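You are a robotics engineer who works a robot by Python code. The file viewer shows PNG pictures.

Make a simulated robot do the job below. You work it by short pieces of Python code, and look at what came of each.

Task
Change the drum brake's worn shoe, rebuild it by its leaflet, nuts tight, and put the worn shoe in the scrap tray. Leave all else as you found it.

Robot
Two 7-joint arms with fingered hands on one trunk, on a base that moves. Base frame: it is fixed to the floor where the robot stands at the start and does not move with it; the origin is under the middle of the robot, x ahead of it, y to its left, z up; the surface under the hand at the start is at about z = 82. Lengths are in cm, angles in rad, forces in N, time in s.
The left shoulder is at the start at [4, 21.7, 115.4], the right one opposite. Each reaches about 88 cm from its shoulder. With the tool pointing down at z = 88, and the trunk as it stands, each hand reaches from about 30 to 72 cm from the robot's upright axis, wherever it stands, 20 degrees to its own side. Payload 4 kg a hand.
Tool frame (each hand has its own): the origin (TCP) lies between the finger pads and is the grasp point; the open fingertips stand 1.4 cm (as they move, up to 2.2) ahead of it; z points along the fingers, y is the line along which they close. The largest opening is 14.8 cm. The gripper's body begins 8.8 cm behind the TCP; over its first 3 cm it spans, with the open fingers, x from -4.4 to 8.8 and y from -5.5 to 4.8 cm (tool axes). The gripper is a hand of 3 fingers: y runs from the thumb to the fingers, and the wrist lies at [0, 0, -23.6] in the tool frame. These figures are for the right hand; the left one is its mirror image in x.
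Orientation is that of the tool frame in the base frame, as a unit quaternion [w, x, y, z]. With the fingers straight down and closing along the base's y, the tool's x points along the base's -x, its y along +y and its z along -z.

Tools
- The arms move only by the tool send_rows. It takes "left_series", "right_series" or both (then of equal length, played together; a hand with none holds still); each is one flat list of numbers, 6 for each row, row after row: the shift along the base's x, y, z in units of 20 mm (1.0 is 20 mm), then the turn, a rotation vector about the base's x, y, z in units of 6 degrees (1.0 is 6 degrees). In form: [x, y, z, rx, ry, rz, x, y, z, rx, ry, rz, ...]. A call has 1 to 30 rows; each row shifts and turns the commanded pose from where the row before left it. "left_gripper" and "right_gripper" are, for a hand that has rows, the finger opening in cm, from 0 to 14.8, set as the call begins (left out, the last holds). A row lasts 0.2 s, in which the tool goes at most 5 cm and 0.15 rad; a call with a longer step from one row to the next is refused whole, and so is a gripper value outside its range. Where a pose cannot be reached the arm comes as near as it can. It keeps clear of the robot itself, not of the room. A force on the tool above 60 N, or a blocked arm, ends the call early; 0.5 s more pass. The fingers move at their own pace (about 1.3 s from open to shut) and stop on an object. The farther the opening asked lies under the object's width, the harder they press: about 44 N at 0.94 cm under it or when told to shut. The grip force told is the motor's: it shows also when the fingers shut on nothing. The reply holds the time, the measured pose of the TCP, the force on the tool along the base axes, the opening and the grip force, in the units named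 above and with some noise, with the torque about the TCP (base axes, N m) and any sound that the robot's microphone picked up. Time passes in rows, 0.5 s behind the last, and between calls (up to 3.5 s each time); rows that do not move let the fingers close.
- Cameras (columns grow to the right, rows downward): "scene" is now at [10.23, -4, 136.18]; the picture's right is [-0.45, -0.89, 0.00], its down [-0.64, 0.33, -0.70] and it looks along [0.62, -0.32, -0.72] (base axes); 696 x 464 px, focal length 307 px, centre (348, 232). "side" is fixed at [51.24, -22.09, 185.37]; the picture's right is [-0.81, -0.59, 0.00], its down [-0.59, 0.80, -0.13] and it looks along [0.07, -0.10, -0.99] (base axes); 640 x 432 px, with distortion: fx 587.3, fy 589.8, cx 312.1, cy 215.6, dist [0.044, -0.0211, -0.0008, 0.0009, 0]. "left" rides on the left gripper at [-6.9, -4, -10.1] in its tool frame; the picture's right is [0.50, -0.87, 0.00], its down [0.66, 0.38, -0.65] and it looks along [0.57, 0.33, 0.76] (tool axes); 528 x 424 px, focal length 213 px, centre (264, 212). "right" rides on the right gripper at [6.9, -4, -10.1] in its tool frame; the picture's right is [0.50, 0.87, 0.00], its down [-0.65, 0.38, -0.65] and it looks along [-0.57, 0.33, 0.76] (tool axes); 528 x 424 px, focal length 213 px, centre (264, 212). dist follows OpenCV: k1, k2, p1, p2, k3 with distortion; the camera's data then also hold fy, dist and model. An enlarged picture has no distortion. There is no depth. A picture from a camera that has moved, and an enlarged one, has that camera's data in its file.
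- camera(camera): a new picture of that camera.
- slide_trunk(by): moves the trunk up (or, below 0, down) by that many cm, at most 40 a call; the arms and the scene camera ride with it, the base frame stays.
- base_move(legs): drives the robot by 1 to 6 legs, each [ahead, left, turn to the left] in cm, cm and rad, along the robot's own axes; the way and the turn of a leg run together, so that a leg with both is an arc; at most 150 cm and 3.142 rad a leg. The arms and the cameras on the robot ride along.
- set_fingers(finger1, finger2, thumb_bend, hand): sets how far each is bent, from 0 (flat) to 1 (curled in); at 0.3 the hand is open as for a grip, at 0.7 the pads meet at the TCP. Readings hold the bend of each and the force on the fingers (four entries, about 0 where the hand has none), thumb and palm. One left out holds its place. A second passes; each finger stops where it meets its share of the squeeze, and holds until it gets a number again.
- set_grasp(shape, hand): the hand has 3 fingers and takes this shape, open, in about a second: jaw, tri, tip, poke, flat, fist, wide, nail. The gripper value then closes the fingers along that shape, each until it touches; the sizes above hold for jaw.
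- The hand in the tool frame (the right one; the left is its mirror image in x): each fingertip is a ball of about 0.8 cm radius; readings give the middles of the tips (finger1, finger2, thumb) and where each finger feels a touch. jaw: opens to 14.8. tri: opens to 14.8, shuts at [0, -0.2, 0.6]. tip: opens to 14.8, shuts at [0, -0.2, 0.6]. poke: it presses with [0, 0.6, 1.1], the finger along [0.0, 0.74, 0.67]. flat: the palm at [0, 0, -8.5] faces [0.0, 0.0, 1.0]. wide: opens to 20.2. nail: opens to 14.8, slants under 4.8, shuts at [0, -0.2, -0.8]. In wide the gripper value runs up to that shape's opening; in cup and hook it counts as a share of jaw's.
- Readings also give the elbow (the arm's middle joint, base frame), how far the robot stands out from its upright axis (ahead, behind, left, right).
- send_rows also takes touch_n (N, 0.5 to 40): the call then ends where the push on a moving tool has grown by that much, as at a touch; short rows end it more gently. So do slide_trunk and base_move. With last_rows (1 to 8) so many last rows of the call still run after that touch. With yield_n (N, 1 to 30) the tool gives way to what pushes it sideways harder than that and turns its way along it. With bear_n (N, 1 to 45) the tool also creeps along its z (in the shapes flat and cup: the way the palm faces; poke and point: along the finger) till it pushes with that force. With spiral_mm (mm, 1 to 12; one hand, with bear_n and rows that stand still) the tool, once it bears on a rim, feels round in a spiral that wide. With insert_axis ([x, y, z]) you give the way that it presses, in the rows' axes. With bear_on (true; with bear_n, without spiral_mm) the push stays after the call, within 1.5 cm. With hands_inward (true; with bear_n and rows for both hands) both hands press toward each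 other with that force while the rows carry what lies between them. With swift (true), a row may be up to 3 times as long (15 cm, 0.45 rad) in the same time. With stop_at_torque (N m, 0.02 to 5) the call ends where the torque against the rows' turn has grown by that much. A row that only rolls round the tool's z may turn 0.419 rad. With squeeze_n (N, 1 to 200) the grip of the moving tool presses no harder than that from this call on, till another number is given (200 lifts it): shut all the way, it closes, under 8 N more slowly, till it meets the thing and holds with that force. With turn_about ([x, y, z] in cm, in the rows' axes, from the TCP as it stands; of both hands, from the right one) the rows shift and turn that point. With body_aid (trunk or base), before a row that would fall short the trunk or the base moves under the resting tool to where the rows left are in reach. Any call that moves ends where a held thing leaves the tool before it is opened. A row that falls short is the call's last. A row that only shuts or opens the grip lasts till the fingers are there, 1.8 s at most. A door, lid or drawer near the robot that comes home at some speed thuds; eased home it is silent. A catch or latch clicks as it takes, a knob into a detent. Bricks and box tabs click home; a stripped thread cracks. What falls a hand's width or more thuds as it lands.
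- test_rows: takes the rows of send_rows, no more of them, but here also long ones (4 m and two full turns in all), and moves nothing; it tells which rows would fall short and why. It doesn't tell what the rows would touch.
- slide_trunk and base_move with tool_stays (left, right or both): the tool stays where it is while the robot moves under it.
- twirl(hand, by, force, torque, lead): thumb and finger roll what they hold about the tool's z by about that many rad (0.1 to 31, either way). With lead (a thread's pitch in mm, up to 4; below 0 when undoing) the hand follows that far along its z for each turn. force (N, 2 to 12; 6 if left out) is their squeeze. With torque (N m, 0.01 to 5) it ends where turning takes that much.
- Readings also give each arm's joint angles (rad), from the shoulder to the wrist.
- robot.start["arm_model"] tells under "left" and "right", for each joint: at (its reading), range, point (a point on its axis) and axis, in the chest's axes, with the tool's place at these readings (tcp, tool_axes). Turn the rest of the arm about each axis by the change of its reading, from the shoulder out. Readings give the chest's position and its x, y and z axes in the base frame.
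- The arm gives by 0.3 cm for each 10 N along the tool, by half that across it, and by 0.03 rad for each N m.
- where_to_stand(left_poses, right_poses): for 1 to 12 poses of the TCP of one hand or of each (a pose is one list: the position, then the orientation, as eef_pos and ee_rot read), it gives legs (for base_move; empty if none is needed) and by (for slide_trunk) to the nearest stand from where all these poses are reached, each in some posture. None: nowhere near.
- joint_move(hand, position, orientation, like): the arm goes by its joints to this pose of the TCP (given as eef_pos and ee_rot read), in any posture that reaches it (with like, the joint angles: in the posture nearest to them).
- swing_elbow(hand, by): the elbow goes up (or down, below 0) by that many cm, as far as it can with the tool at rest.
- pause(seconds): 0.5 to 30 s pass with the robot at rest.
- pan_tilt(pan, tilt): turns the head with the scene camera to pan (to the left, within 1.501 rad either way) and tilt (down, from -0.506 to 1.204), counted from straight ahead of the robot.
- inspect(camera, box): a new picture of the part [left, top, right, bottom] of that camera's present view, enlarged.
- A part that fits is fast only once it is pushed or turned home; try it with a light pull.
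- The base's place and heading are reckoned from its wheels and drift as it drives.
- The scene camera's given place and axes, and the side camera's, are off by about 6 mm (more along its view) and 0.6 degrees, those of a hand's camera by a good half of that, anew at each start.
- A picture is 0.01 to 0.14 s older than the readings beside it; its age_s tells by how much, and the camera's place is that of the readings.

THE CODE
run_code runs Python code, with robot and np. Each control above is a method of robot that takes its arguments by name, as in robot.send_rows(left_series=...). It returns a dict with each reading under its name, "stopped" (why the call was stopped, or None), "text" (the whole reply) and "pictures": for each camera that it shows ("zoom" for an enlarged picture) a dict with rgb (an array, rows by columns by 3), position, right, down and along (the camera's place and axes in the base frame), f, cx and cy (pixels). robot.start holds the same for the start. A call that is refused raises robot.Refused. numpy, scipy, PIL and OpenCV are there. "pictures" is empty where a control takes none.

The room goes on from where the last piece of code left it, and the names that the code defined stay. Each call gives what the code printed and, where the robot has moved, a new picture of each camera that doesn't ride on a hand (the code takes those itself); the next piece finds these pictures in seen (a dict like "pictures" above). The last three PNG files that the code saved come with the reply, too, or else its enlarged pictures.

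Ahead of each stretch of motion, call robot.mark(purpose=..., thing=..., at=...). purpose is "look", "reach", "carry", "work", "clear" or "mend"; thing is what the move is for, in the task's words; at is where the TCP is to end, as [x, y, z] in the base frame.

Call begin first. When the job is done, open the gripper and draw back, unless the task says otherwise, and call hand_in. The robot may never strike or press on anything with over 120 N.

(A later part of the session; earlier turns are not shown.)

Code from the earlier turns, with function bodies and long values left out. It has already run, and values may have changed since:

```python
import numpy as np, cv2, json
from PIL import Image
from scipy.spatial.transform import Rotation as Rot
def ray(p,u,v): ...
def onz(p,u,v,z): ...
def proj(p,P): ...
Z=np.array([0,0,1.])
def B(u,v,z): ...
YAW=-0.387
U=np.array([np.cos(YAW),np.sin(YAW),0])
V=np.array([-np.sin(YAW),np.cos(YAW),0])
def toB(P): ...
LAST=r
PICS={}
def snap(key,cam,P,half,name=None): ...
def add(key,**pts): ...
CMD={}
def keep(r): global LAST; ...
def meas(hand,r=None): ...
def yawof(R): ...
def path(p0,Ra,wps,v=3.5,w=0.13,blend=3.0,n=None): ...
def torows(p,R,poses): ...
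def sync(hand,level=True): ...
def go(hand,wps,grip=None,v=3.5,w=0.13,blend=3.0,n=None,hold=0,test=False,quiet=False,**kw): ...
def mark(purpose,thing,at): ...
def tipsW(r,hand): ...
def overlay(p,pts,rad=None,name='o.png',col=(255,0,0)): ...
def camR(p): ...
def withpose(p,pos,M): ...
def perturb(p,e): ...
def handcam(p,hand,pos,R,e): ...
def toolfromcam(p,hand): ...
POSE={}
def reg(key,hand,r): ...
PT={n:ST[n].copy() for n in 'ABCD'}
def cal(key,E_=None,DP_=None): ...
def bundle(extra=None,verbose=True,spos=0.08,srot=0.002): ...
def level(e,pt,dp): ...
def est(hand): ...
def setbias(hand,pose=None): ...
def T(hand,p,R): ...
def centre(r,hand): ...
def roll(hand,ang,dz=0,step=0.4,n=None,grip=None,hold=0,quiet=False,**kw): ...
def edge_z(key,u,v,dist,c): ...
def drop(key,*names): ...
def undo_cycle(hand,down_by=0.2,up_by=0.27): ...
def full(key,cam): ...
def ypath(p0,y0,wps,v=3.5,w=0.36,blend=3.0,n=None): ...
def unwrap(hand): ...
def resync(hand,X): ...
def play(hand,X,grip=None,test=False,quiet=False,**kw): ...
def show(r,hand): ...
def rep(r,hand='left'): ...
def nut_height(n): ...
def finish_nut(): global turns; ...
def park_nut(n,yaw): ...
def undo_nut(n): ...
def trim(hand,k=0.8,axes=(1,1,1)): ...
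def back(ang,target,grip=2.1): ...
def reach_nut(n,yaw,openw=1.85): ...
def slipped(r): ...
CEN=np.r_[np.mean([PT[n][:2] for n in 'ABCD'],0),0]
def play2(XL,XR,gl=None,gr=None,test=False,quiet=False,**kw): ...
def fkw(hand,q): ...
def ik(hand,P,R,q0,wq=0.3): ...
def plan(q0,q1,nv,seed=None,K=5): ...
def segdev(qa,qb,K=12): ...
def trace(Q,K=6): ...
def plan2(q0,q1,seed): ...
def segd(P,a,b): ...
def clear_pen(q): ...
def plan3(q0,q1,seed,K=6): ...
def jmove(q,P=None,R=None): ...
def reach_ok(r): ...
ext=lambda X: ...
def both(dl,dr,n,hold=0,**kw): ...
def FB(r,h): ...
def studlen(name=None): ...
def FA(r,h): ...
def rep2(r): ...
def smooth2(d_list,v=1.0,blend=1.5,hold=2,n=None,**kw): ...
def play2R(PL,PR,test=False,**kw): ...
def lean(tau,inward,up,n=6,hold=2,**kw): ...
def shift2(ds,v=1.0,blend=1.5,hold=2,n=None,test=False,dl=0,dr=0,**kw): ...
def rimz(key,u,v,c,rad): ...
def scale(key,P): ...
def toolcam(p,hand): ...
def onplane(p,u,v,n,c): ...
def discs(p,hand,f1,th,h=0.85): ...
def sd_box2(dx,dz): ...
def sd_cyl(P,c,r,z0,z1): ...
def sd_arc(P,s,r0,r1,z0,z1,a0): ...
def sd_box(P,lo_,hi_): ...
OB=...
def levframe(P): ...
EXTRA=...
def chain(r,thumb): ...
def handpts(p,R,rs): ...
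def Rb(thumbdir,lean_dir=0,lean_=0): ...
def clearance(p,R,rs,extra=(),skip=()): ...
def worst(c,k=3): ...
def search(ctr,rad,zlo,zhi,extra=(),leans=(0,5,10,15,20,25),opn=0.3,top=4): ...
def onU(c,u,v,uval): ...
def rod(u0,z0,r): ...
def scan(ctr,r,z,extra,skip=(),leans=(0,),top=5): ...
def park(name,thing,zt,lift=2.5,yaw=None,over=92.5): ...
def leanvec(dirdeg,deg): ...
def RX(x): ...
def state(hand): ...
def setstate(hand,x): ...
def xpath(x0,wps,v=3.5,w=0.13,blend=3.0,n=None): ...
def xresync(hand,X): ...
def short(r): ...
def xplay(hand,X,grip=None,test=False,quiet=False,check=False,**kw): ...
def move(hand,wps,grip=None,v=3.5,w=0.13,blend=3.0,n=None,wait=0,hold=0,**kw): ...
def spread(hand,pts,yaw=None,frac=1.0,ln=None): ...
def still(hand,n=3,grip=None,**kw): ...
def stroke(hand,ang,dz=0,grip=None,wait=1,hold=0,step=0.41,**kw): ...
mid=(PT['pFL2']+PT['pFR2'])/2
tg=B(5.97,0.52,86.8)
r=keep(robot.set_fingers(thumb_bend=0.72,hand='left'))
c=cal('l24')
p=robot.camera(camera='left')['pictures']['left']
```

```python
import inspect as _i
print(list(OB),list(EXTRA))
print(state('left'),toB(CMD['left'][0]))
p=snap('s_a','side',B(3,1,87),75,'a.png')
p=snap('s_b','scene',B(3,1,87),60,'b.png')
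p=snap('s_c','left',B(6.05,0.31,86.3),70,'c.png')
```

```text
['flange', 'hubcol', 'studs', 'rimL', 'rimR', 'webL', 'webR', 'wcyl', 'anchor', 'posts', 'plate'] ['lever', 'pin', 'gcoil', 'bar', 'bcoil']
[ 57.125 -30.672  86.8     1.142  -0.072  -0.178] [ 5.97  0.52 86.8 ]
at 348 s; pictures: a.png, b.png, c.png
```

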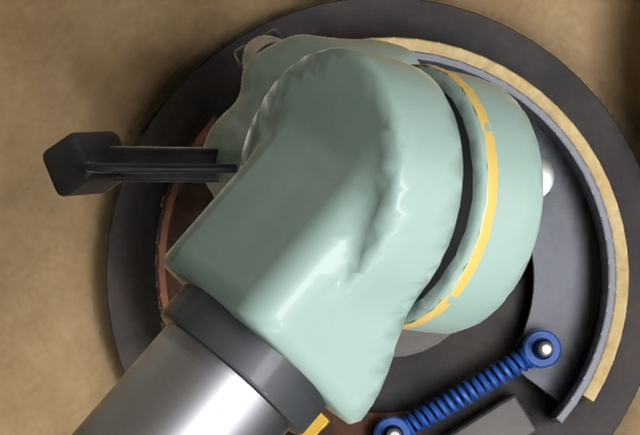

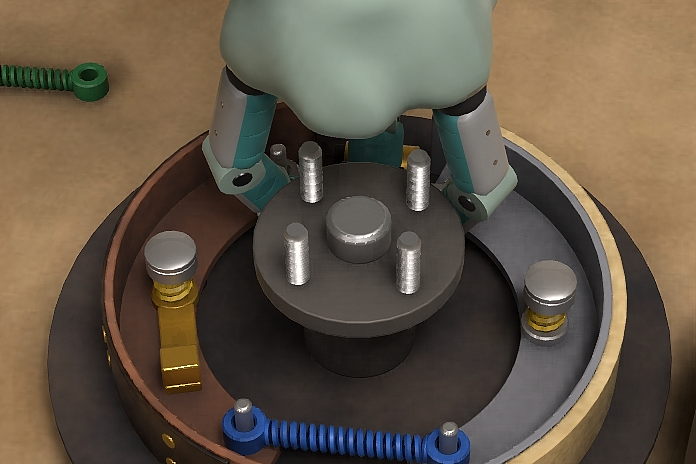

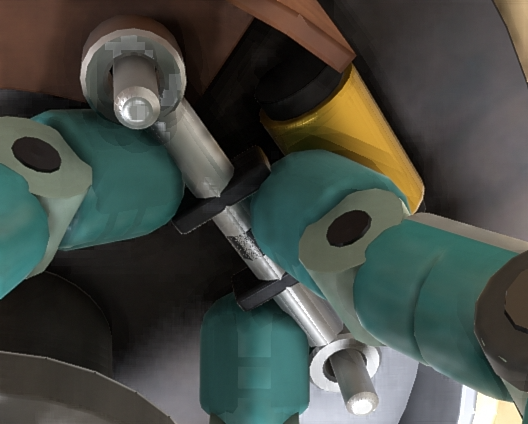

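```python
print(LAST['text'])
r=robot.camera(camera='left'); print(r.keys()); print(r['text'][:600])
p,R=meas('left',LAST)
for t in LAST['left_fingertips']: print('tip',toB(p+R@np.array(t)))
for t in LAST['left_touch']:
    if t: print('touch',toB(p+R@np.array(t[:3])))
```

```text
time_s: 347.8
left_eef_pos: [57.22, -30.94, 86.97]
left_ee_rot: [0.054, -0.539, 0.837, -0.08]
left_force: [3.2, -1.5, 5.4]
left_mean force: [0.87, -0.12, 4.85]
left_wrist_torque: [-0.02, 0.0, -0.02]
left_grip_width: 1.24
left_gripper_force: 7.0
left_shape: fingers
left_bend: [0.62, 0.62, 0.7]
left_finger forces: [2.4, 2.7, 0.0, 0.1, 8.1, 0.0]
left_fingertips: [[-1.9, 1.25, 0.72], [1.92, 1.19, 0.7], [-0.01, -0.78, 0.56]]
left_touch: [[-1.58, 0.68, 0.87], [1.71, 0.68, 0.91], [0.02, -0.17, 0.8]]
left_joint angles: [1.501, 0.374, -1.625, 1.62, -2.354, 1.721, 0.716]
left_elbow: [51.6, -0.93, 112.9]
right_eef_pos: [36.15, -57.79, 96.8]
right_ee_rot: [-0.001, -0.114, 0.994, -0.001]
right_force: [0.4, 0.2, 0.6]
right_mean force: [-0.05, -0.16, -0.05]
right_wrist_torque: [0.03, 0.04, 0.0]
right_grip_width: 13.04
right_gripper_force: 0.1
right_shape: jaw
right_bend: [0.35, 0.35, 0.34]
right_finger forces: [0.1, 0.0, 0.0, 0.1, 0.1, 0.1]
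right_fingertips: [[6.33, 3.69, 0.57], [-6.27, 3.69, 0.58], [0.0, -7.31, 0.58]]
right_joint angles: [1.59, 0.888, -1.417, 1.909, -2.248, 2.142, 1.23]
right_elbow: [11.59, -71.41, 116.2]
trunk travel left (down, up): [-32.5, 18.1]
robot x, y, heading: [3.11, -15.69, -0.402]
stands out: [60.1, 27.6, 38.4, 55.3]
chest position: [3.8, -15.75, 115.37]
chest axes: [[0.922, -0.3872, -0.0049], [0.3872, 0.922, 0.0009], [0.0041, -0.0027, 1.0]]
head pan, tilt: [0.12, 0.848]
dict_keys(['stopped', 'text', 'taken', 'pictures'])
taken
tip [ 5.146  2.252 86.031]
tip [ 5.052 -1.567 86.047]
tip [ 7.032  0.285 86.57 ]
touch [ 5.722  1.91  85.992]
touch [ 5.601 -1.378 85.939]
touch [ 6.479  0.278 86.217]
at 348 s; pictures: none, as the robot has not moved
```

```python
p,R=meas('left',LAST)
piv=p+R@np.array([0,-0.78,0.56])
for dl in (0,3,6,9):
    Q=Rot.from_rotvec(np.r_[leanvec(180,dl),0]).as_matrix()
    R2=Q@R; p2=piv+Q@(p-piv)+np.array([0,0,-0.1+0.3])
    F=handpts(p2,R2,[2.2,2.2,0.8])
    print(dl,toB(p2),[(n,[round(float(OB[n](x).min()-0.8),2) for x in F]) for n in ('flange','hubcol','studs','webL','webR','posts')])
```

```text
0 [ 6.16   0.307 87.17 ] [('flange', [57.23, 57.74, 61.66]), ('hubcol', [58.82, 59.34, 63.15]), ('studs', [57.83, 58.23, 62.36]), ('webL', [55.24, 56.77, 59.74]), ('webR', [52.61, 53.23, 56.7]), ('posts', [54.02, 54.58, 58.22])]
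3 [ 6.14   0.307 87.124] [('flange', [56.81, 57.29, 61.66]), ('hubcol', [58.41, 58.89, 63.15]), ('studs', [57.38, 57.79, 62.36]), ('webL', [55.01, 56.38, 59.75]), ('webR', [52.36, 52.92, 56.7]), ('posts', [53.7, 54.17, 58.23])]
6 [ 6.122  0.307 87.077] [('flange', [56.36, 56.86, 61.67]), ('hubcol', [57.96, 58.45, 63.15]), ('studs', [56.94, 57.36, 62.36]), ('webL', [54.71, 55.94, 59.75]), ('webR', [52.0, 52.48, 56.7]), ('posts', [53.25, 53.72, 58.23])]
9 [ 6.108  0.307 87.029] [('flange', [55.93, 56.43, 61.44]), ('hubcol', [57.53, 58.03, 63.04]), ('studs', [56.52, 56.95, 61.93]), ('webL', [54.28, 55.51, 59.75]), ('webR', [51.55, 52.04, 56.71]), ('posts', [52.81, 53.29, 58.23])]
at 348 s; pictures: none, as the robot has not moved
```

```python
MB=np.array([U,V,Z]).T
def loc(p,R): return toB(p)-np.array([0.38,0.17,0]),MB.T@R
for dl in (0,3,6,9):
    Q=Rot.from_rotvec(np.r_[leanvec(180,dl),0]).as_matrix()
    R2=Q@R; p2=piv+Q@(p-piv)+np.array([0,0,-0.1+0.3])
    F=handpts(*loc(p2,R2),[2.2,2.2,0.8])
    print(dl,toB(p2),[(n,[round(float(OB[n](x).min()-0.8),2) for x in F]) for n in ('flange','hubcol','studs','webL','webR','posts')])
```

```text
0 [ 6.16   0.307 87.17 ] [('flange', [0.81, 0.26, 2.98]), ('hubcol', [2.34, 1.81, 3.88]), ('studs', [1.22, 0.69, 4.63]), ('webL', [-0.24, 2.9, 1.37]), ('webR', [3.22, -0.0, 1.56]), ('posts', [0.43, 0.81, 2.35])]
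3 [ 6.14   0.307 87.124] [('flange', [0.73, 0.17, 2.88]), ('hubcol', [2.26, 1.72, 3.88]), ('studs', [1.08, 0.56, 4.53]), ('webL', [-0.3, 2.89, 1.37]), ('webR', [3.22, -0.05, 1.56]), ('posts', [0.43, 0.81, 2.35])]
6 [ 6.122  0.307 87.077] [('flange', [0.65, 0.09, 2.76]), ('hubcol', [2.19, 1.64, 3.88]), ('studs', [1.01, 0.53, 4.41]), ('webL', [-0.35, 2.88, 1.37]), ('webR', [3.21, -0.09, 1.56]), ('posts', [0.43, 0.81, 2.35])]
9 [ 6.108  0.307 87.029] [('flange', [0.58, 0.02, 2.64]), ('hubcol', [2.12, 1.56, 3.89]), ('studs', [0.98, 0.58, 4.29]), ('webL', [-0.39, 2.87, 1.37]), ('webR', [3.2, -0.13, 1.56]), ('posts', [0.42, 0.8, 2.35])]
at 348 s; pictures: none, as the robot has not moved
```

```python
def contacts(r,hand='left'):
    p,R=meas(hand,r)
    print('t',r['time_s'],'tcp',toB(p),'mF',r.get(hand+'_mean force') or r[hand+'_force'],'ff',r[hand+'_finger forces'],'bend',r.get(hand+'_bend'),'w',r[hand+'_grip_width'],r['stopped'] or '')
    T=[toB(p+R@np.array(t)) for t in r[hand+'_fingertips']]
    C=[toB(p+R@np.array(t[:3])) for t in r.get(hand+'_touch',[]) if t]
    for t in T:
        s=''
        if C:
            c=min(C,key=lambda c:np.linalg.norm(c-t)); d=c-t
            if np.linalg.norm(d)<1.3: s=f'touch {c} dir {d} below {np.degrees(np.arctan2(-d[2],np.hypot(d[0],d[1]))):.0f}'
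        print('   tip',t,s)
    snd=[l for l in r['text'].split('\n') if 'sound' in l or 'hear' in l]
    if snd: print(snd)
mark('mend','strut',CMD['left'][0]-0.15*Z)
r=keep(robot.set_fingers(thumb_bend=0.688,hand='left')); contacts(r)
r=move('left',[(CMD['left'][0]-0.15*Z-0.02*U,None,leanvec(180,14))],n=2,hold=2,quiet=True); contacts(r)
```

```text
t 349.3 tcp [ 5.908  0.367 86.98 ] mF [0.39, 0.1, 3.39] ff [1.1, 1.1, 0.0, 0.0, 4.6, 0.0] bend [0.62, 0.62, 0.69] w 1.36 
   tip [ 4.98   2.24  86.107] touch [ 5.496  1.85  86.095] dir [ 0.517 -0.39  -0.012] below 1
   tip [ 4.829 -1.556 85.991] touch [ 5.474 -1.531 85.982] dir [ 0.645  0.025 -0.008] below 1
   tip [ 7.037  0.385 86.627] touch [ 6.693  0.451 86.204] dir [-0.344  0.066 -0.423] below 50
resync to measured 0.33
t 350.0 tcp [ 5.84   0.296 87.05 ] mF [0.3, 0.0, 3.7] ff [1.0, 0.9, 0.0, 0.0, 5.4, 0.1] bend [0.62, 0.62, 0.69] w 1.37 stopped in row 2 (left hand): the held thing left the tool; the commanded pose is now the measured one
   tip [ 4.913  2.17  86.177] touch [ 5.363  1.661 86.326] dir [ 0.45  -0.509  0.149] below -12
   tip [ 4.929 -1.614 86.217] touch [ 5.42  -1.502 86.13 ] dir [ 0.491  0.112 -0.087] below 10
   tip [ 7.076  0.324 86.58 ] touch [ 6.839  0.426 86.146] dir [-0.237  0.103 -0.434] below 59
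at 350 s; pictures: scene, side
```

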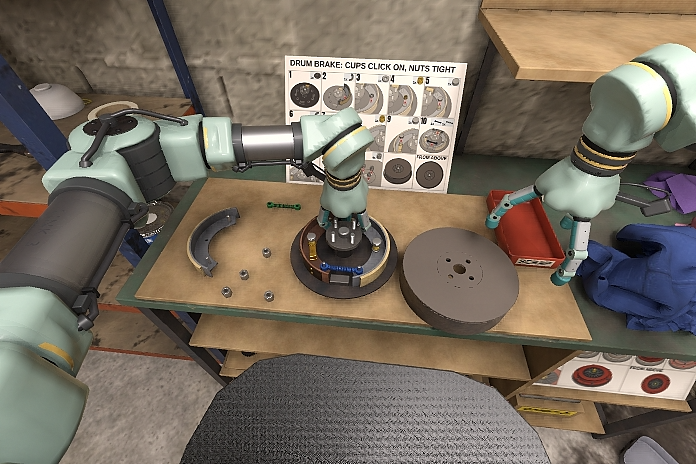

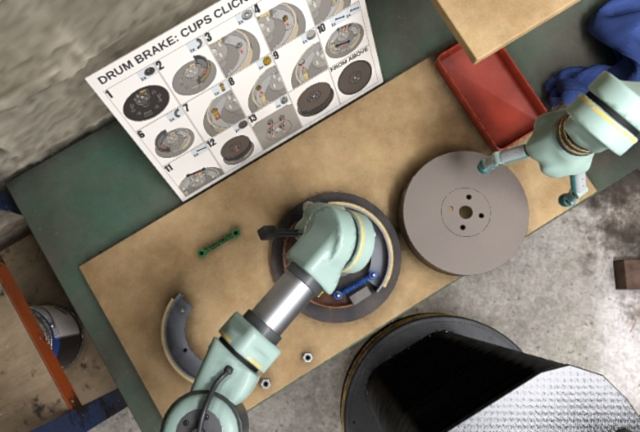

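```python
x=state('left'); print(x,toB(x[:3]),np.degrees(np.linalg.norm(x[4:])),leanvec(180,1)*180/np.pi)
def pivoted(hand,tp,ln,yaw=None,d=(0,0,0)):
    x=state(hand); P=x[:3]+RX(x)@np.array(tp); y=x.copy(); y[4:]=ln
    if yaw is not None: y[3]=yaw
    return (P-RX(y)@np.array(tp)+np.array(d),y[3],y[4:])
wp=pivoted('left',[0,-0.95,0.57],leanvec(180,17.5),d=-0.14*Z)
print(toB(wp[0]))
mark('mend','strut',wp[0])
r=move('left',[wp],n=3,hold=2,quiet=True); contacts(r); print(r['left_wrist_torque'],r['left_touch'])
p=snap('s_c','left',B(6.05,0.31,86.3),70,'c.png')
```

```text
[ 56.974 -30.754  87.056   1.142  -0.072  -0.178] [ 5.861  0.387 87.056] 11.0 [-0.377 -0.926]
[ 5.825  0.387 86.795]
t 351.1 tcp [ 5.832  0.422 86.91 ] mF [-1.24, 0.31, 3.7] ff [0.8, 3.7, 0.1, 0.1, 3.2, 0.0] bend [0.62, 0.62, 0.67] w 1.46 
   tip [ 5.179  2.381 85.997] touch [ 5.404  1.723 85.975] dir [ 0.225 -0.658 -0.021] below 2
   tip [ 5.025 -1.496 85.994] touch [ 5.521 -1.712 85.825] dir [ 0.496 -0.215 -0.169] below 17
   tip [ 7.138  0.421 86.722] touch [ 7.181  0.654 86.042] dir [ 0.042  0.233 -0.679] below 71
[0.03, 0.09, 0.1] [[-1.28, 0.73, 0.76], [2.15, 0.55, 0.95], [-0.27, -1.02, 1.23]]
at 351 s; pictures: scene, side, c.png
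```

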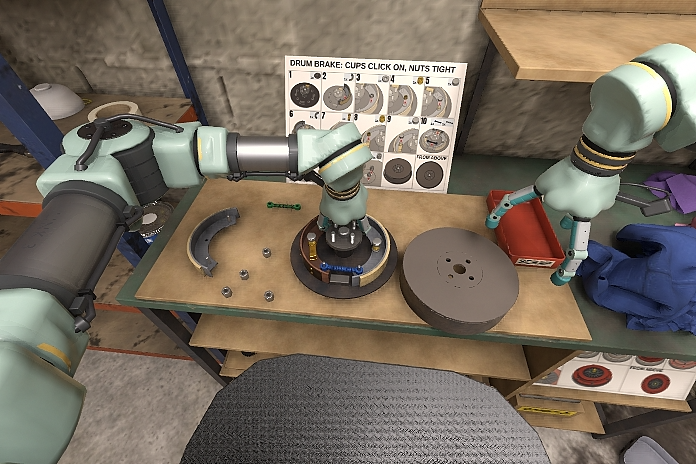

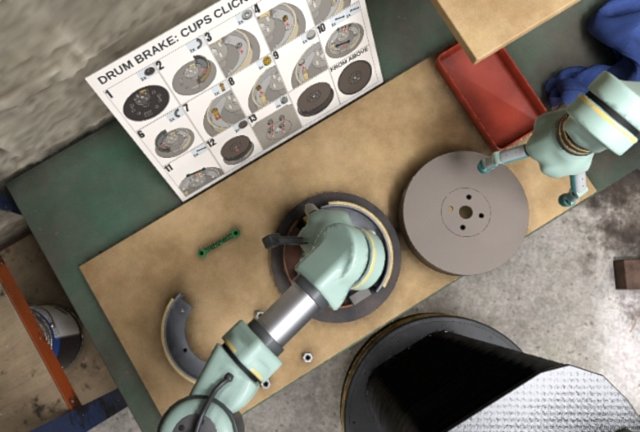

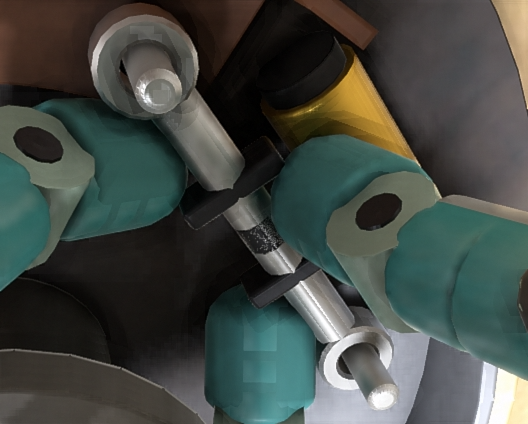

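```python
mark('reach','strut',CMD['left'][0])
r=keep(robot.set_fingers(thumb_bend=0.76,hand='left')); contacts(r); print(r['left_wrist_torque'],r['left_touch'],r['left_fingertips'])
p=snap('s_c','left',B(6.05,0.31,86.3),70,'c.png')
```

```text
t 352.0 tcp [ 5.954  0.44  86.72 ] mF [-0.14, -0.45, 3.5] ff [1.4, 4.0, 0.1, 0.1, 4.3, 0.0] bend [0.62, 0.62, 0.68] w 1.35 
   tip [ 5.179  2.322 85.716] touch [ 5.465  1.982 85.838] dir [ 0.286 -0.34   0.122] below -15
   tip [ 5.055 -1.406 85.711] touch [ 5.541 -1.642 85.707] dir [ 0.486 -0.235 -0.004] below 0
   tip [ 7.108  0.415 86.516] touch [ 6.517  0.475 86.267] dir [-0.591  0.06  -0.248] below 23
[0.02, 0.05, 0.05] [[-1.52, 0.78, 0.69], [2.1, 0.63, 0.85], [-0.05, -0.4, 0.6]] [[-1.85, 1.1, 0.72], [1.88, 1.1, 0.7], [-0.01, -1.04, 0.54]]
at 352 s; pictures: scene, side, c.png
```

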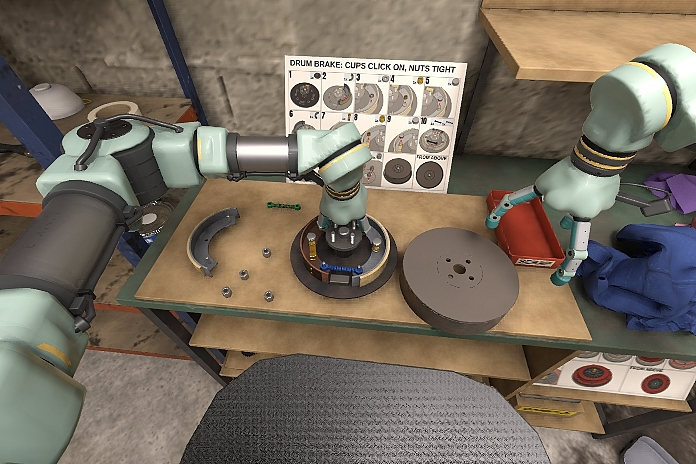

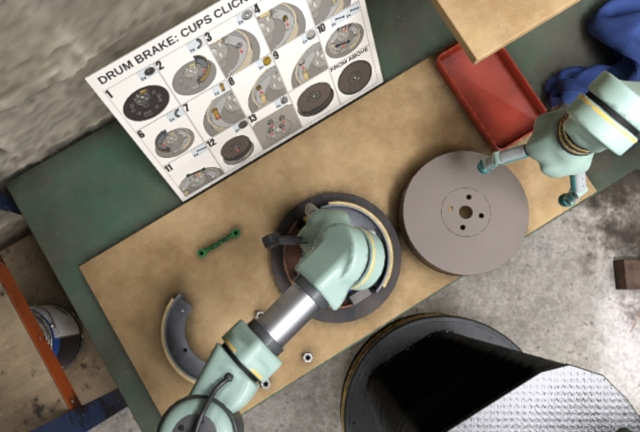

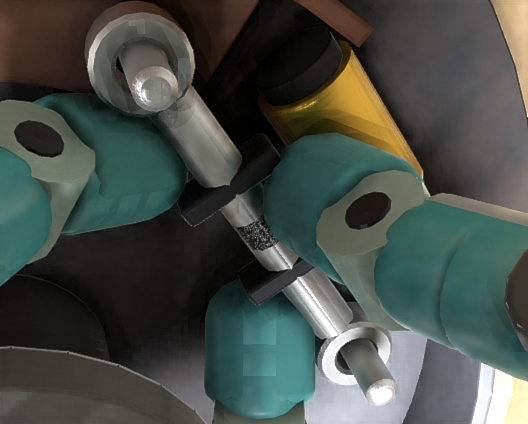

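```python
p0=CMD['left'][0].copy()
mark('work','strut',p0+1.0*Z)
r=move('left',[(p0+1.0*Z,None)],n=6,wait=1,quiet=True,touch_n=None) if False else move('left',[(p0+1.0*Z,None)],n=6,wait=1,quiet=True)
contacts(r); print(r['left_wrist_torque'],r['left_touch'],r['left_fingertips'])
p=snap('s_c','left',B(6.05,0.31,87.0),80,'c.png')
```

```text
resync to measured 0.14
t 354.1 tcp [ 5.953  0.364 87.48 ] mF [0.0, -0.6, 0.7] ff [0.4, 0.7, 0.1, 0.0, 0.0, 0.0] bend [0.63, 0.62, 0.73] w 0.81 stopped in row 7 (left hand): the held thing left the tool; the commanded pose is now the measured one
   tip [ 5.301  2.301 86.499] 
   tip [ 5.214 -1.638 86.49 ] 
   tip [ 6.194  0.336 87.377] 
[0.01, 0.04, 0.02] [None, [3.22, 2.68, -2.73], None] [[-1.91, 0.98, 0.73], [2.03, 0.93, 0.74], [0.02, -0.2, 0.17]]
at 354 s; pictures: scene, side, c.png
```

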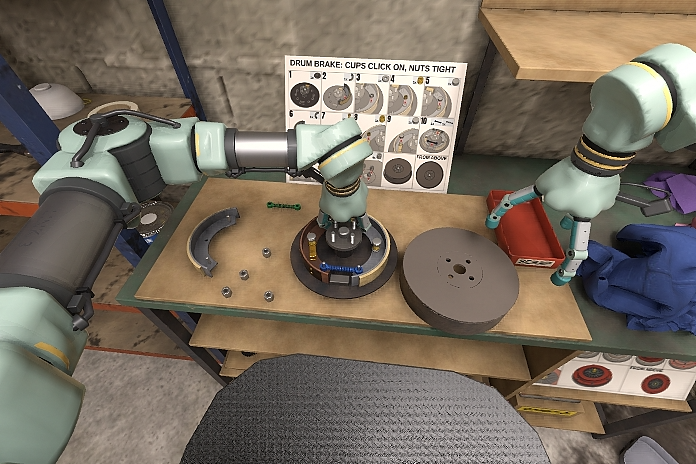

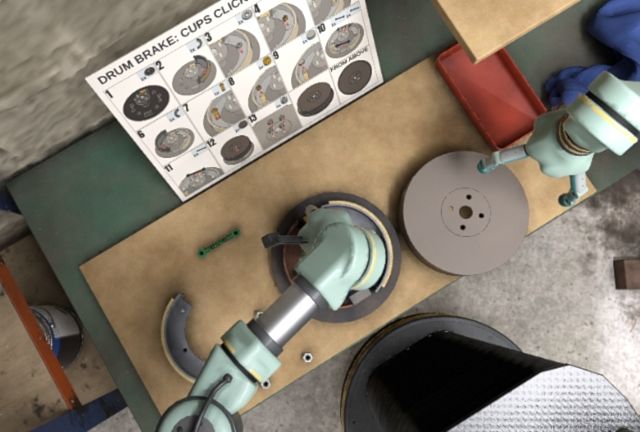

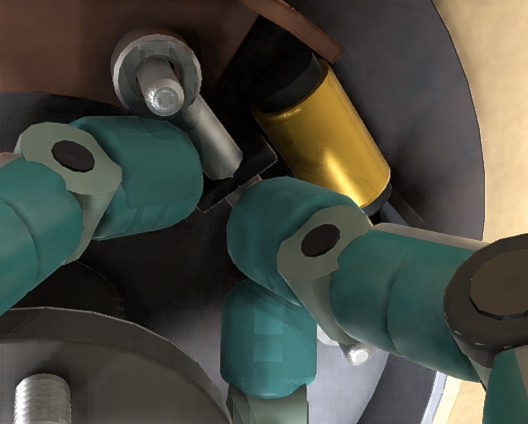

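```python
pr,Rr=meas('right',LAST)
tt=[pr+Rr@np.array(t) for t in LAST['right_fingertips']]
p=snap('t1','scene',tt[0]+0.5*Z,22,'a.png')
p=snap('t2','right',tt[1],30,'b.png')
p=snap('t3','right',tt[2],30,'c.png')
```

```text
at 354 s; pictures: a.png, b.png, c.png
```

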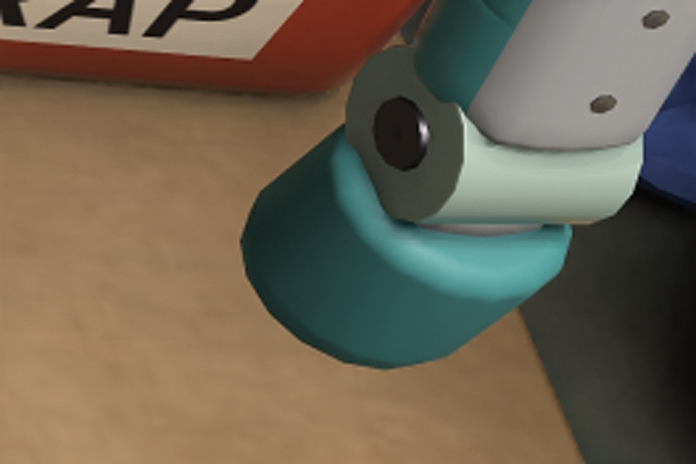

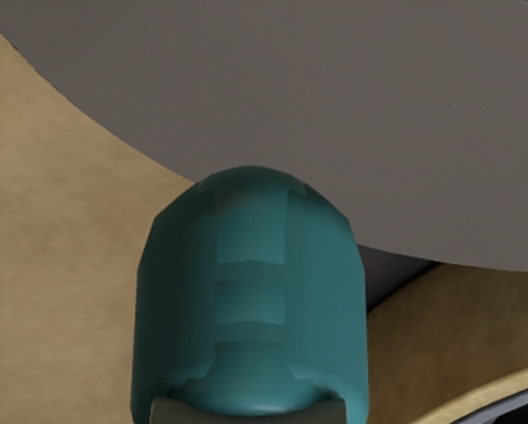

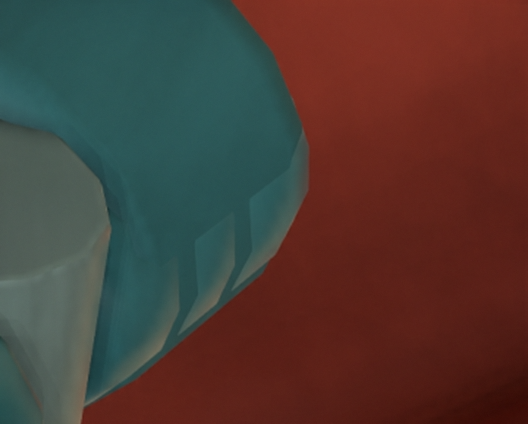

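```python
p,R=meas('left',LAST); pe,Re=est('left'); print(toB(p),toB(pe),state('left'),yawof(Re))
def fl(p,R,rs,names=('flange','studs')):
    F=handpts(*loc(p,R),rs); return [(n,[round(float(OB[n](x).min()-0.8),2) for x in F[:2]]) for n in names]
print('at touch',fl(pe+0.3*Z,Re,[2.15,2.23,0.2]))
YG=YAW+np.pi/2
for rf in (1.75,1.85,1.95):
  for ln in (8,11,14):
    x=np.r_[0,0,0,YG,leanvec(180,ln)]; R=RX(x)
    yo=0.875+np.sqrt(0.66**2-(0.866*rf-1.1)**2)
    tf=np.array([0,rf/2,0.68]); 
    # thumb ball at (6.0+0.83, 86.4), fingers at u=6.0-yo
    du=yo+0.83; dist=du/np.cos(np.radians(ln+1.6)); rt=dist-rf/2
    tt=np.array([0,-rt,0.62]); P=B(6.83,0.17,86.42)-R@tt
    print(rf,ln,'rt',round(rt,2),'tcp',toB(P),'finger',toB(P+R@tf),[fl(P+(0.3+dz)*Z,R,[rf,rf,rt],('flange',))[0][1] for dz in (0,0.8,1.6,2.4)])
```

```text
[ 5.953  0.364 87.48 ] [ 5.913  0.385 87.576] [ 57.021 -30.775  87.576   1.142  -0.115  -0.283] 1.1499658463278806
at touch [('flange', [0.54, -0.08]), ('studs', [1.19, 0.59])]
1.75 8 rt 1.37 tcp [ 5.383  0.17  86.843] finger [ 4.611  0.17  86.048] [[0.06, 0.06], [-0.02, -0.02], [-0.04, -0.04], [-0.06, -0.06]]
1.75 11 rt 1.4 tcp [ 5.34   0.17  86.762] finger [ 4.611  0.17  85.927] [[-0.04, -0.04], [-0.1, -0.1], [-0.11, -0.11], [-0.12, -0.12]]
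1.75 14 rt 1.43 tcp [ 5.295  0.17  86.676] finger [ 4.61   0.17  85.805] [[-0.09, -0.09], [-0.17, -0.17], [-0.18, -0.18], [-0.17, -0.17]]
1.85 8 rt 1.24 tcp [ 5.517  0.17  86.862] finger [ 4.696  0.17  86.059] [[0.16, 0.16], [0.1, 0.1], [0.07, 0.07], [0.06, 0.06]]
1.85 11 rt 1.26 tcp [ 5.474  0.17  86.788] finger [ 4.696  0.17  85.944] [[0.07, 0.07], [0.01, 0.01], [0.01, 0.01], [0.0, 0.0]]
1.85 14 rt 1.29 tcp [ 5.428  0.17  86.71 ] finger [ 4.695  0.17  85.826] [[0.01, 0.01], [-0.06, -0.06], [-0.07, -0.07], [-0.06, -0.06]]
1.95 8 rt 1.06 tcp [ 5.697  0.17  86.887] finger [ 4.826  0.17  86.078] [[0.28, 0.28], [0.24, 0.24], [0.22, 0.22], [0.21, 0.21]]
1.95 11 rt 1.08 tcp [ 5.654  0.17  86.823] finger [ 4.826  0.17  85.969] [[0.19, 0.19], [0.15, 0.15], [0.15, 0.15], [0.15, 0.15]]
1.95 14 rt 1.11 tcp [ 5.608  0.17  86.754] finger [ 4.826  0.17  85.859] [[0.11, 0.11], [0.07, 0.07], [0.06, 0.06], [0.09, 0.09]]
at 354 s; pictures: none, as the robot has not moved
```

```python
p0=CMD['left'][0].copy()
hov=B(6.5,0.42,91.6)
mark('mend','strut',hov)
r=move('left',[(p0+0.8*Z+0.1*U-0.1*V,None,leanvec(180,12)),(hov,1.148,leanvec(180,6))],v=1.0,blend=0.6,quiet=True); contacts(r)
r=keep(robot.set_grasp(shape='nail',hand='left')); contacts(r); print(r['left_fingertips'])
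mark('reach','strut',B(6.2,0.42,89.5))
r=move('left',[(B(6.2,0.42,90.0),1.148,leanvec(180,13))],grip=1.3,n=4,wait=4,hold=1,squeeze_n=6,quiet=True); contacts(r); print(r['left_fingertips'],r['left_grip_width'])
pe,Re=est('left')
p=snap('s_c','left',pe+Re@np.array([0,0,0]),90,'c.png')
p=snap('s_b','scene',B(4,0.5,91),55,'b.png')
```

```text
t 355.8 tcp [ 6.435  0.452 91.54 ] mF [-0.1, 0.1, 0.9] ff [0.0, 0.0, 0.0, 0.0, 0.1, 0.1] bend [0.63, 0.62, 0.73] w 0.73 
   tip [ 5.568  2.256 90.727] 
   tip [ 5.585 -1.365 90.759] 
   tip [ 6.484  0.411 91.444] 
t 356.7 tcp [ 6.445  0.456 91.56 ] mF [-0.3, -0.7, -0.7] ff [0.0, 0.1, 0.1, 0.1, 0.0, 0.0] bend [0.31, 0.3, 0.32] w 13.97 
   tip [ 2.643  7.516 90.447] 
   tip [ 2.295 -6.37  90.341] 
   tip [14.55   0.244 91.797] 
[[-6.96, 4.07, 0.72], [6.93, 4.08, 0.79], [0.01, -8.09, 0.59]]
t 361.5 tcp [ 6.254  0.605 89.87 ] mF [0.0, 0.0, 0.2] ff [0.0, 0.1, 0.0, 0.0, 0.1, 0.0] bend [0.72, 0.72, 0.6] w 1.31 
   tip [ 5.458  1.794 90.577] 
   tip [ 5.344 -0.563 90.567] 
   tip [ 7.51   0.527 90.917] 
[[-1.17, 0.65, -0.87], [1.19, 0.7, -0.88], [0.04, -1.46, -0.74]] 1.31
at 361 s; pictures: scene, side, c.png, b.png
```

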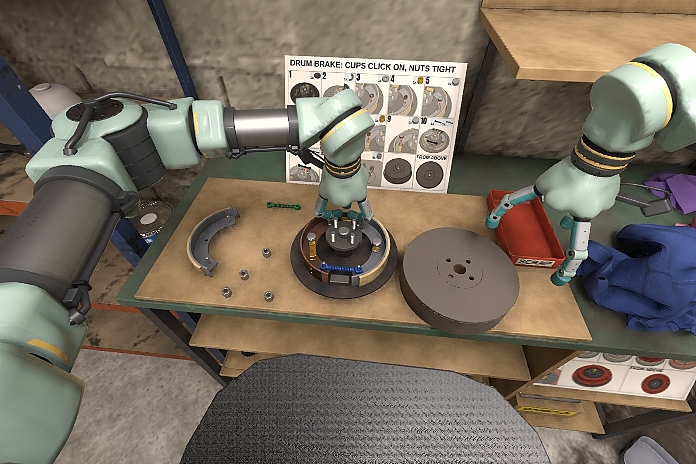

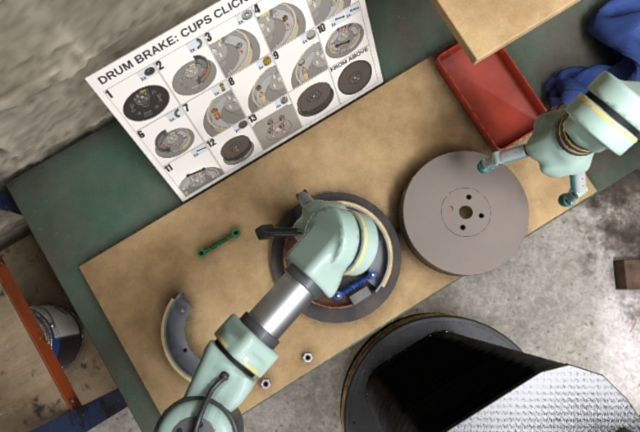

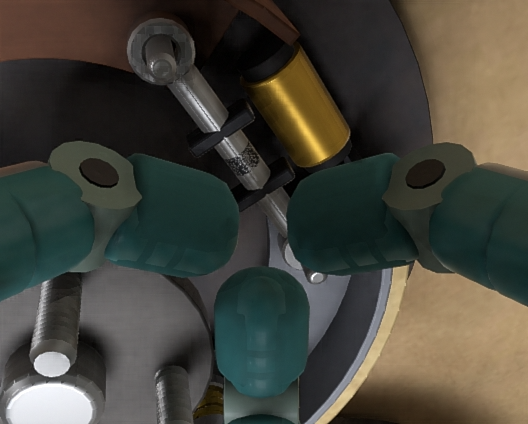

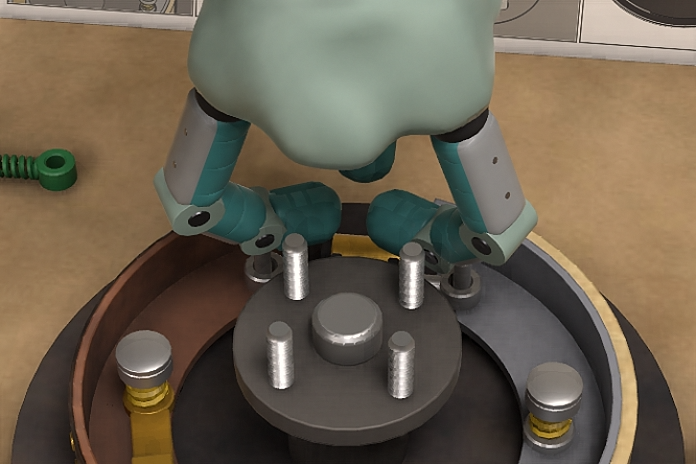

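```python
reg('s_c','left',LAST)
c=cal('s_c'); s=cal('s_b'); h,pp,RR=POSE['s_c']
def totool(P): return RR.T@(np.array(P)-pp)
def fplane(cam,uv,d,off):
    d=np.array([d[0],d[1],0.]); n=np.cross([0,0,1.],d); nw=RR@n
    if (cam['position']-pp)@nw<0: nw=-nw
    o=cam['position']; r=ray(cam,*uv); r=r[1] if isinstance(r,tuple) else r
    t=(off-(o-pp)@nw)/(r@nw); q=totool(o+t*r); return np.round([q@d,q[2]],2)
print('thumb J3',fplane(c,(425,172),(0,-1),0.75))
print('f1 J3',fplane(c,(96,172),(-.866,.5),0.75))
print('f1 J3 scene',fplane(s,(265,241),(-.866,.5),0.75),'J2',fplane(s,(201,218),(-.866,.5),0.85))
print('f2 J3 scene',fplane(s,(432,257),(.866,.5),0.75),'J2',fplane(s,(480,244),(.866,.5),0.85))
```

```text
thumb J3 [ 3.55 -1.55]
f1 J3 [ 3.57 -1.64]
f1 J3 scene [ 3.47 -1.42] J2 [ 5.39 -4.23]
f2 J3 scene [ 3.65 -1.55] J2 [ 5.53 -4.35]
at 361 s; pictures: none, as the robot has not moved
```

```python
def nailpts(p,R,rs):
    out=[]
    for d,r,th in zip(([-.866,.5],[.866,.5],[0,-1]),rs,(0,0,1)):
        J=np.array([(r,-0.75 if th else -0.87),(r+2.15,-1.57),(r+4.05,-4.3),(3.6,-9.3)])
        c=np.vstack([J[i]+(J[i+1]-J[i])*np.linspace(0,1,7,endpoint=False)[:,None] for i in range(3)])
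        out.append(p+np.c_[c[:,0]*d[0],c[:,0]*d[1],c[:,1]]@R.T)
    return out
def ncl(p,R,rs,names,extra=()):
    F=nailpts(*loc(p+0.25*Z,R),rs); o=[(n,[round(float(OB[n](x).min()-0.8),2) for x in F]) for n in names]
    a=np.linspace(0,2*np.pi,24); pl,Rl=loc(p+0.25*Z,R); palm=pl+np.c_[4.8*np.cos(a),4.8*np.sin(a),-8.6+0*a]@Rl.T
    return o,('palm low',round(palm[:,2].min(),2))
for ln in (13,16,19):
    x=np.r_[0,0,0,1.148,leanvec(180,ln)]; R=RX(x)
    r0=1.6
    P=B(6.9,0.45,86.45)-R@np.array([0,-r0,-0.75])
    print(ln,'tcp',toB(P),'fing',toB(P+R@np.array([0,r0/2,-0.87])))
    for dz in (0,1.5,3): print('    ',dz,ncl(P+dz*Z,R,[r0]*3,('flange','studs','webL','webR','posts','rimL','rimR','hubcol')))
```

```text
13 tcp [ 5.511  0.507 85.36 ] fing [ 4.536  0.536 86.027]
     0 ([('flange', [0.75, -0.12, 3.36]), ('studs', [1.08, 0.37, 4.76]), ('webL', [0.42, 2.42, 1.15]), ('webR', [3.06, 0.84, 1.66]), ('posts', [1.12, 1.66, 2.14]), ('rimL', [2.28, 4.37, 1.17]), ('rimR', [4.74, 3.1, 1.59]), ('hubcol', [1.71, 1.15, 3.73])], ('palm low', np.float64(92.92)))
     1.5 ([('flange', [0.68, -0.12, 2.49]), ('studs', [1.49, 0.74, 4.08]), ('webL', [1.3, 2.82, 2.0]), ('webR', [3.41, 1.53, 2.38]), ('posts', [1.12, 1.66, 2.15]), ('rimL', [2.84, 4.37, 1.37]), ('rimR', [4.74, 3.37, 1.78]), ('hubcol', [1.71, 1.15, 3.73])], ('palm low', np.float64(94.42)))
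     3 ([('flange', [0.17, -0.4, 2.18]), ('studs', [0.86, 0.27, 3.75]), ('webL', [2.62, 3.71, 3.25]), ('webR', [4.2, 2.76, 3.52]), ('posts', [1.57, 2.04, 2.6]), ('rimL', [3.21, 4.49, 2.13]), ('rimR', [4.86, 3.52, 2.47]), ('hubcol', [1.71, 1.15, 3.73])], ('palm low', np.float64(95.92)))
16 tcp [ 5.57   0.507 85.288] fing [ 4.561  0.536 85.904]
     0 ([('flange', [0.65, -0.26, 3.36]), ('studs', [1.09, 0.47, 4.4]), ('webL', [0.33, 2.41, 1.15]), ('webR', [3.05, 0.81, 1.66]), ('posts', [1.11, 1.64, 2.14]), ('rimL', [2.23, 4.35, 1.17]), ('rimR', [4.72, 3.07, 1.59]), ('hubcol', [1.72, 1.16, 3.73])], ('palm low', np.float64(92.49)))
     1.5 ([('flange', [0.72, -0.1, 2.49]), ('studs', [1.52, 0.86, 4.08]), ('webL', [1.19, 2.76, 2.0]), ('webR', [3.36, 1.43, 2.38]), ('posts', [1.11, 1.64, 2.15]), ('rimL', [2.8, 4.35, 1.4]), ('rimR', [4.72, 3.34, 1.81]), ('hubcol', [1.72, 1.16, 3.73])], ('palm low', np.float64(93.99)))
     3 ([('flange', [0.21, -0.35, 2.18]), ('studs', [0.91, 0.27, 3.75]), ('webL', [2.5, 3.62, 3.25]), ('webR', [4.12, 2.64, 3.52]), ('posts', [1.48, 1.96, 2.6]), ('rimL', [3.14, 4.44, 2.14]), ('rimR', [4.82, 3.46, 2.49]), ('hubcol', [1.72, 1.16, 3.73])], ('palm low', np.float64(95.49)))
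19 tcp [ 5.632  0.507 85.22 ] fing [ 4.593  0.536 85.783]
     0 ([('flange', [0.46, -0.31, 3.36]), ('studs', [1.11, 0.62, 4.04]), ('webL', [0.26, 2.39, 1.15]), ('webR', [3.04, 0.78, 1.66]), ('posts', [1.08, 1.62, 2.14]), ('rimL', [2.2, 4.32, 1.18]), ('rimR', [4.7, 3.06, 1.58]), ('hubcol', [1.74, 1.18, 3.73])], ('palm low', np.float64(92.05)))
     1.5 ([('flange', [0.76, -0.05, 2.49]), ('studs', [1.5, 0.88, 4.08]), ('webL', [1.08, 2.69, 2.0]), ('webR', [3.3, 1.32, 2.38]), ('posts', [1.08, 1.62, 2.15]), ('rimL', [2.74, 4.32, 1.44]), ('rimR', [4.7, 3.31, 1.84]), ('hubcol', [1.74, 1.18, 3.73])], ('palm low', np.float64(93.55)))
     3 ([('flange', [0.28, -0.33, 2.18]), ('studs', [0.99, 0.32, 3.75]), ('webL', [2.38, 3.52, 3.25]), ('webR', [4.04, 2.52, 3.52]), ('posts', [1.39, 1.88, 2.6]), ('rimL', [3.08, 4.4, 2.15]), ('rimR', [4.77, 3.4, 2.5]), ('hubcol', [1.74, 1.18, 3.73])], ('palm low', np.float64(95.05)))
at 361 s; pictures: none, as the robot has not moved
```

```python
p=snap('s_d','left',B(6.05,0.5,86.6),45,'c.png'); reg('s_d','left',LAST)
im=Image.open('c.png').resize((1056,848),Image.LANCZOS); im.save('c.png')
print(toB(POSE['s_d'][1]),yawof(POSE['s_d'][2]))
```

```text
[ 6.259  0.538 89.911] 1.157467756178574
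at 361 s; pictures: c.png
```

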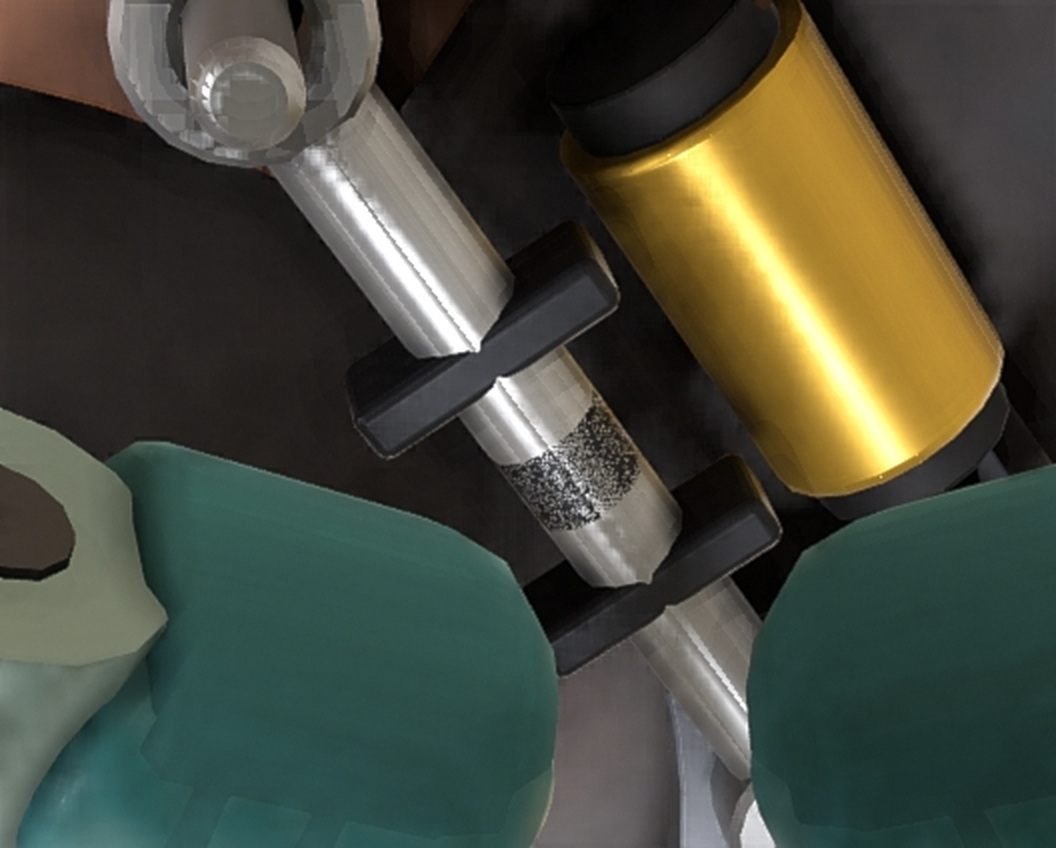

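```python
c=cal('s_d')
def bz(c,u,v,z,k=1): return np.round(toB(onz(c,u/k,v/k,z)),2)
for n,(u,v,z) in dict(postL=(254,97,88),ribL_near=(378,440,86.8),ribL_far=(607,288,86.8),ribR_far=(771,525,86.8),ribR_near=(558,663,86.8),ridgeL=(485,362,86.82),ridgeR=(655,592,86.82),webcorner=(268,172,86.1),webedge=(410,97,86.1)).items(): print(n,bz(c,u,v,z,2))
```

```text
postL [ 6.31  3.84 88.  ]
ribL_near [ 5.45  1.36 86.8 ]
ribL_far [ 7.12  1.35 86.8 ]
ribR_far [ 7.12 -0.64 86.8 ]
ribR_near [ 5.46 -0.65 86.8 ]
ridgeL [ 6.27  1.41 86.82]
ridgeR [ 6.26 -0.58 86.82]
webcorner [ 5.8   2.88 86.1 ]
webedge [ 6.76  2.76 86.1 ]
at 361 s; pictures: none, as the robot has not moved
```

```python
print('trim',trim('left'))
ys=YG+0.015; lns=leanvec(184,15); R=RX(np.r_[0,0,0,ys,lns])
Pg=B(7.08,0.38,86.55)-R@np.array([0,-1.79,-0.74]); print(toB(Pg))
for dz,du in ((0,0),(1.2,0.1),(2.2,0.4),(3.2,0.6)): print(dz,ncl(Pg+dz*Z+du*U,R,[1.7]*3,('flange','studs')))
mark('reach','strut',Pg)
r=move('left',[(Pg+3.0*Z+0.6*U,ys,lns),(Pg+1.6*Z+0.15*U,None),(Pg+0.9*Z,None)],grip=1.85,v=0.8,blend=0.5,touch_n=3,quiet=True); contacts(r); print(r['left_fingertips'])
print('trim',trim('left'))
p=snap('s_d','left',B(6.05,0.5,86.6),70,'c.png'); reg('s_d','left',LAST)
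```

```text
trim [ 0.079  0.07  -0.071]
[ 5.542  0.371 85.373]
0 ([('flange', [0.34, 0.23, 3.36]), ('studs', [0.84, 0.72, 4.59])], ('palm low', np.float64(92.7)))
1.2 ([('flange', [0.51, 0.42, 2.75]), ('studs', [1.18, 1.03, 4.35])], ('palm low', np.float64(93.9)))
2.2 ([('flange', [0.46, 0.34, 2.72]), ('studs', [1.15, 1.01, 4.33])], ('palm low', np.float64(94.9)))
3.2 ([('flange', [0.45, 0.36, 2.86]), ('studs', [1.07, 0.99, 4.42])], ('palm low', np.float64(95.9)))
t 363.7 tcp [ 5.405  0.41  86.21 ] mF [-0.1, 0.0, -0.8] ff [0.0, 0.0, 0.1, 0.1, 0.0, 0.1] bend [0.71, 0.71, 0.58] w 1.84 
   tip [ 4.35   1.871 86.804] 
   tip [ 4.443 -1.098 86.832] 
   tip [ 6.873  0.341 87.433] 
[[-1.49, 0.84, -0.82], [1.48, 0.8, -0.87], [0.09, -1.73, -0.81]]
trim [-0.074  0.014 -0.031]
at 364 s; pictures: scene, side, c.png
```

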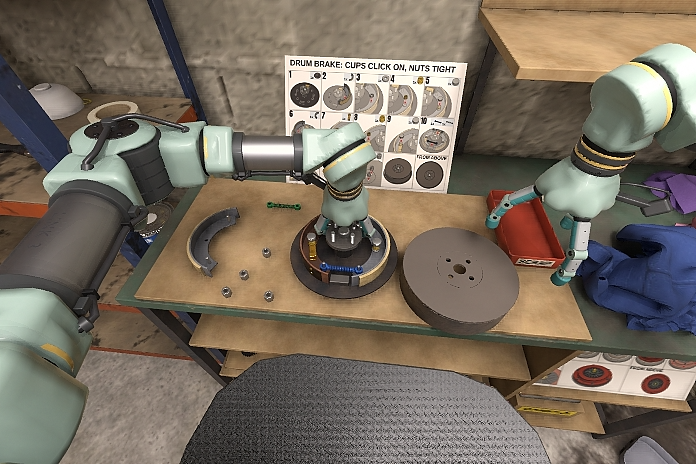

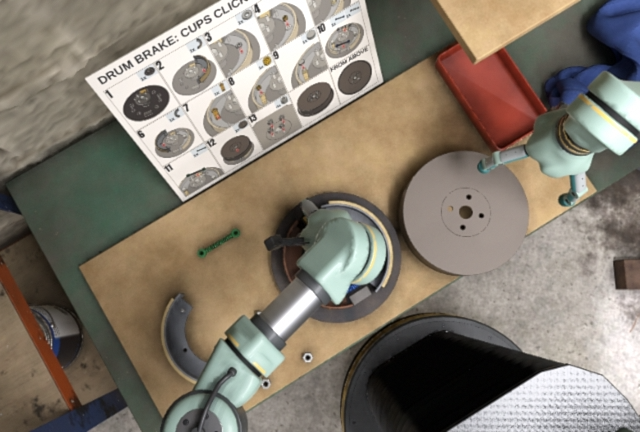

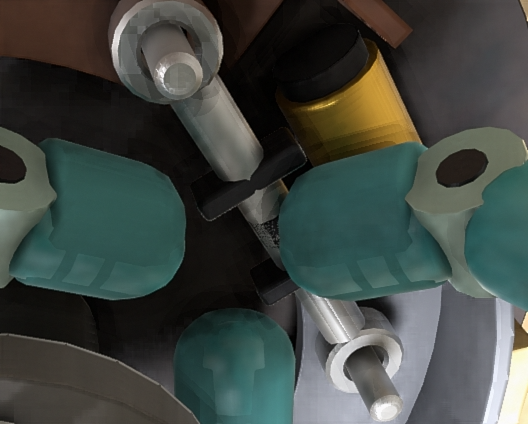

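```python
Pg2=Pg+0.12*U
mark('reach','strut',Pg2)
r=move('left',[(Pg2+0.45*Z,None),(Pg2-0.35*Z,None)],v=0.17,blend=0.1,touch_n=3,quiet=True); contacts(r); print(r['left_fingertips'],r['left_touch'])
p=snap('s_d','left',B(6.05,0.5,86.6),70,'c.png'); reg('s_d','left',LAST)
```

```text
t 366.3 tcp [ 5.783  0.305 85.38 ] mF [1.2, -0.5, 2.4] ff [0.1, 0.6, 0.1, 0.1, 2.1, 0.0] bend [0.7, 0.7, 0.58] w 1.83 stopped in row 10 (left hand): the force on the tool changed by as much as was asked; the commanded pose now lies on the row's line, as far along as the tool got
   tip [ 4.639  1.754 85.919] 
   tip [ 4.788 -1.252 85.817] touch [ 5.353 -0.83  85.88 ] dir [0.565 0.422 0.062] below -5
   tip [ 7.289  0.287 86.573] touch [ 7.015  0.384 86.233] dir [-0.274  0.097 -0.34 ] below 49
[[-1.48, 0.94, -0.79], [1.53, 0.88, -0.7], [0.04, -1.76, -0.77]] [None, [1.12, 0.31, -0.61], [-0.06, -1.41, -0.51]]
at 366 s; pictures: scene, side, c.png
```

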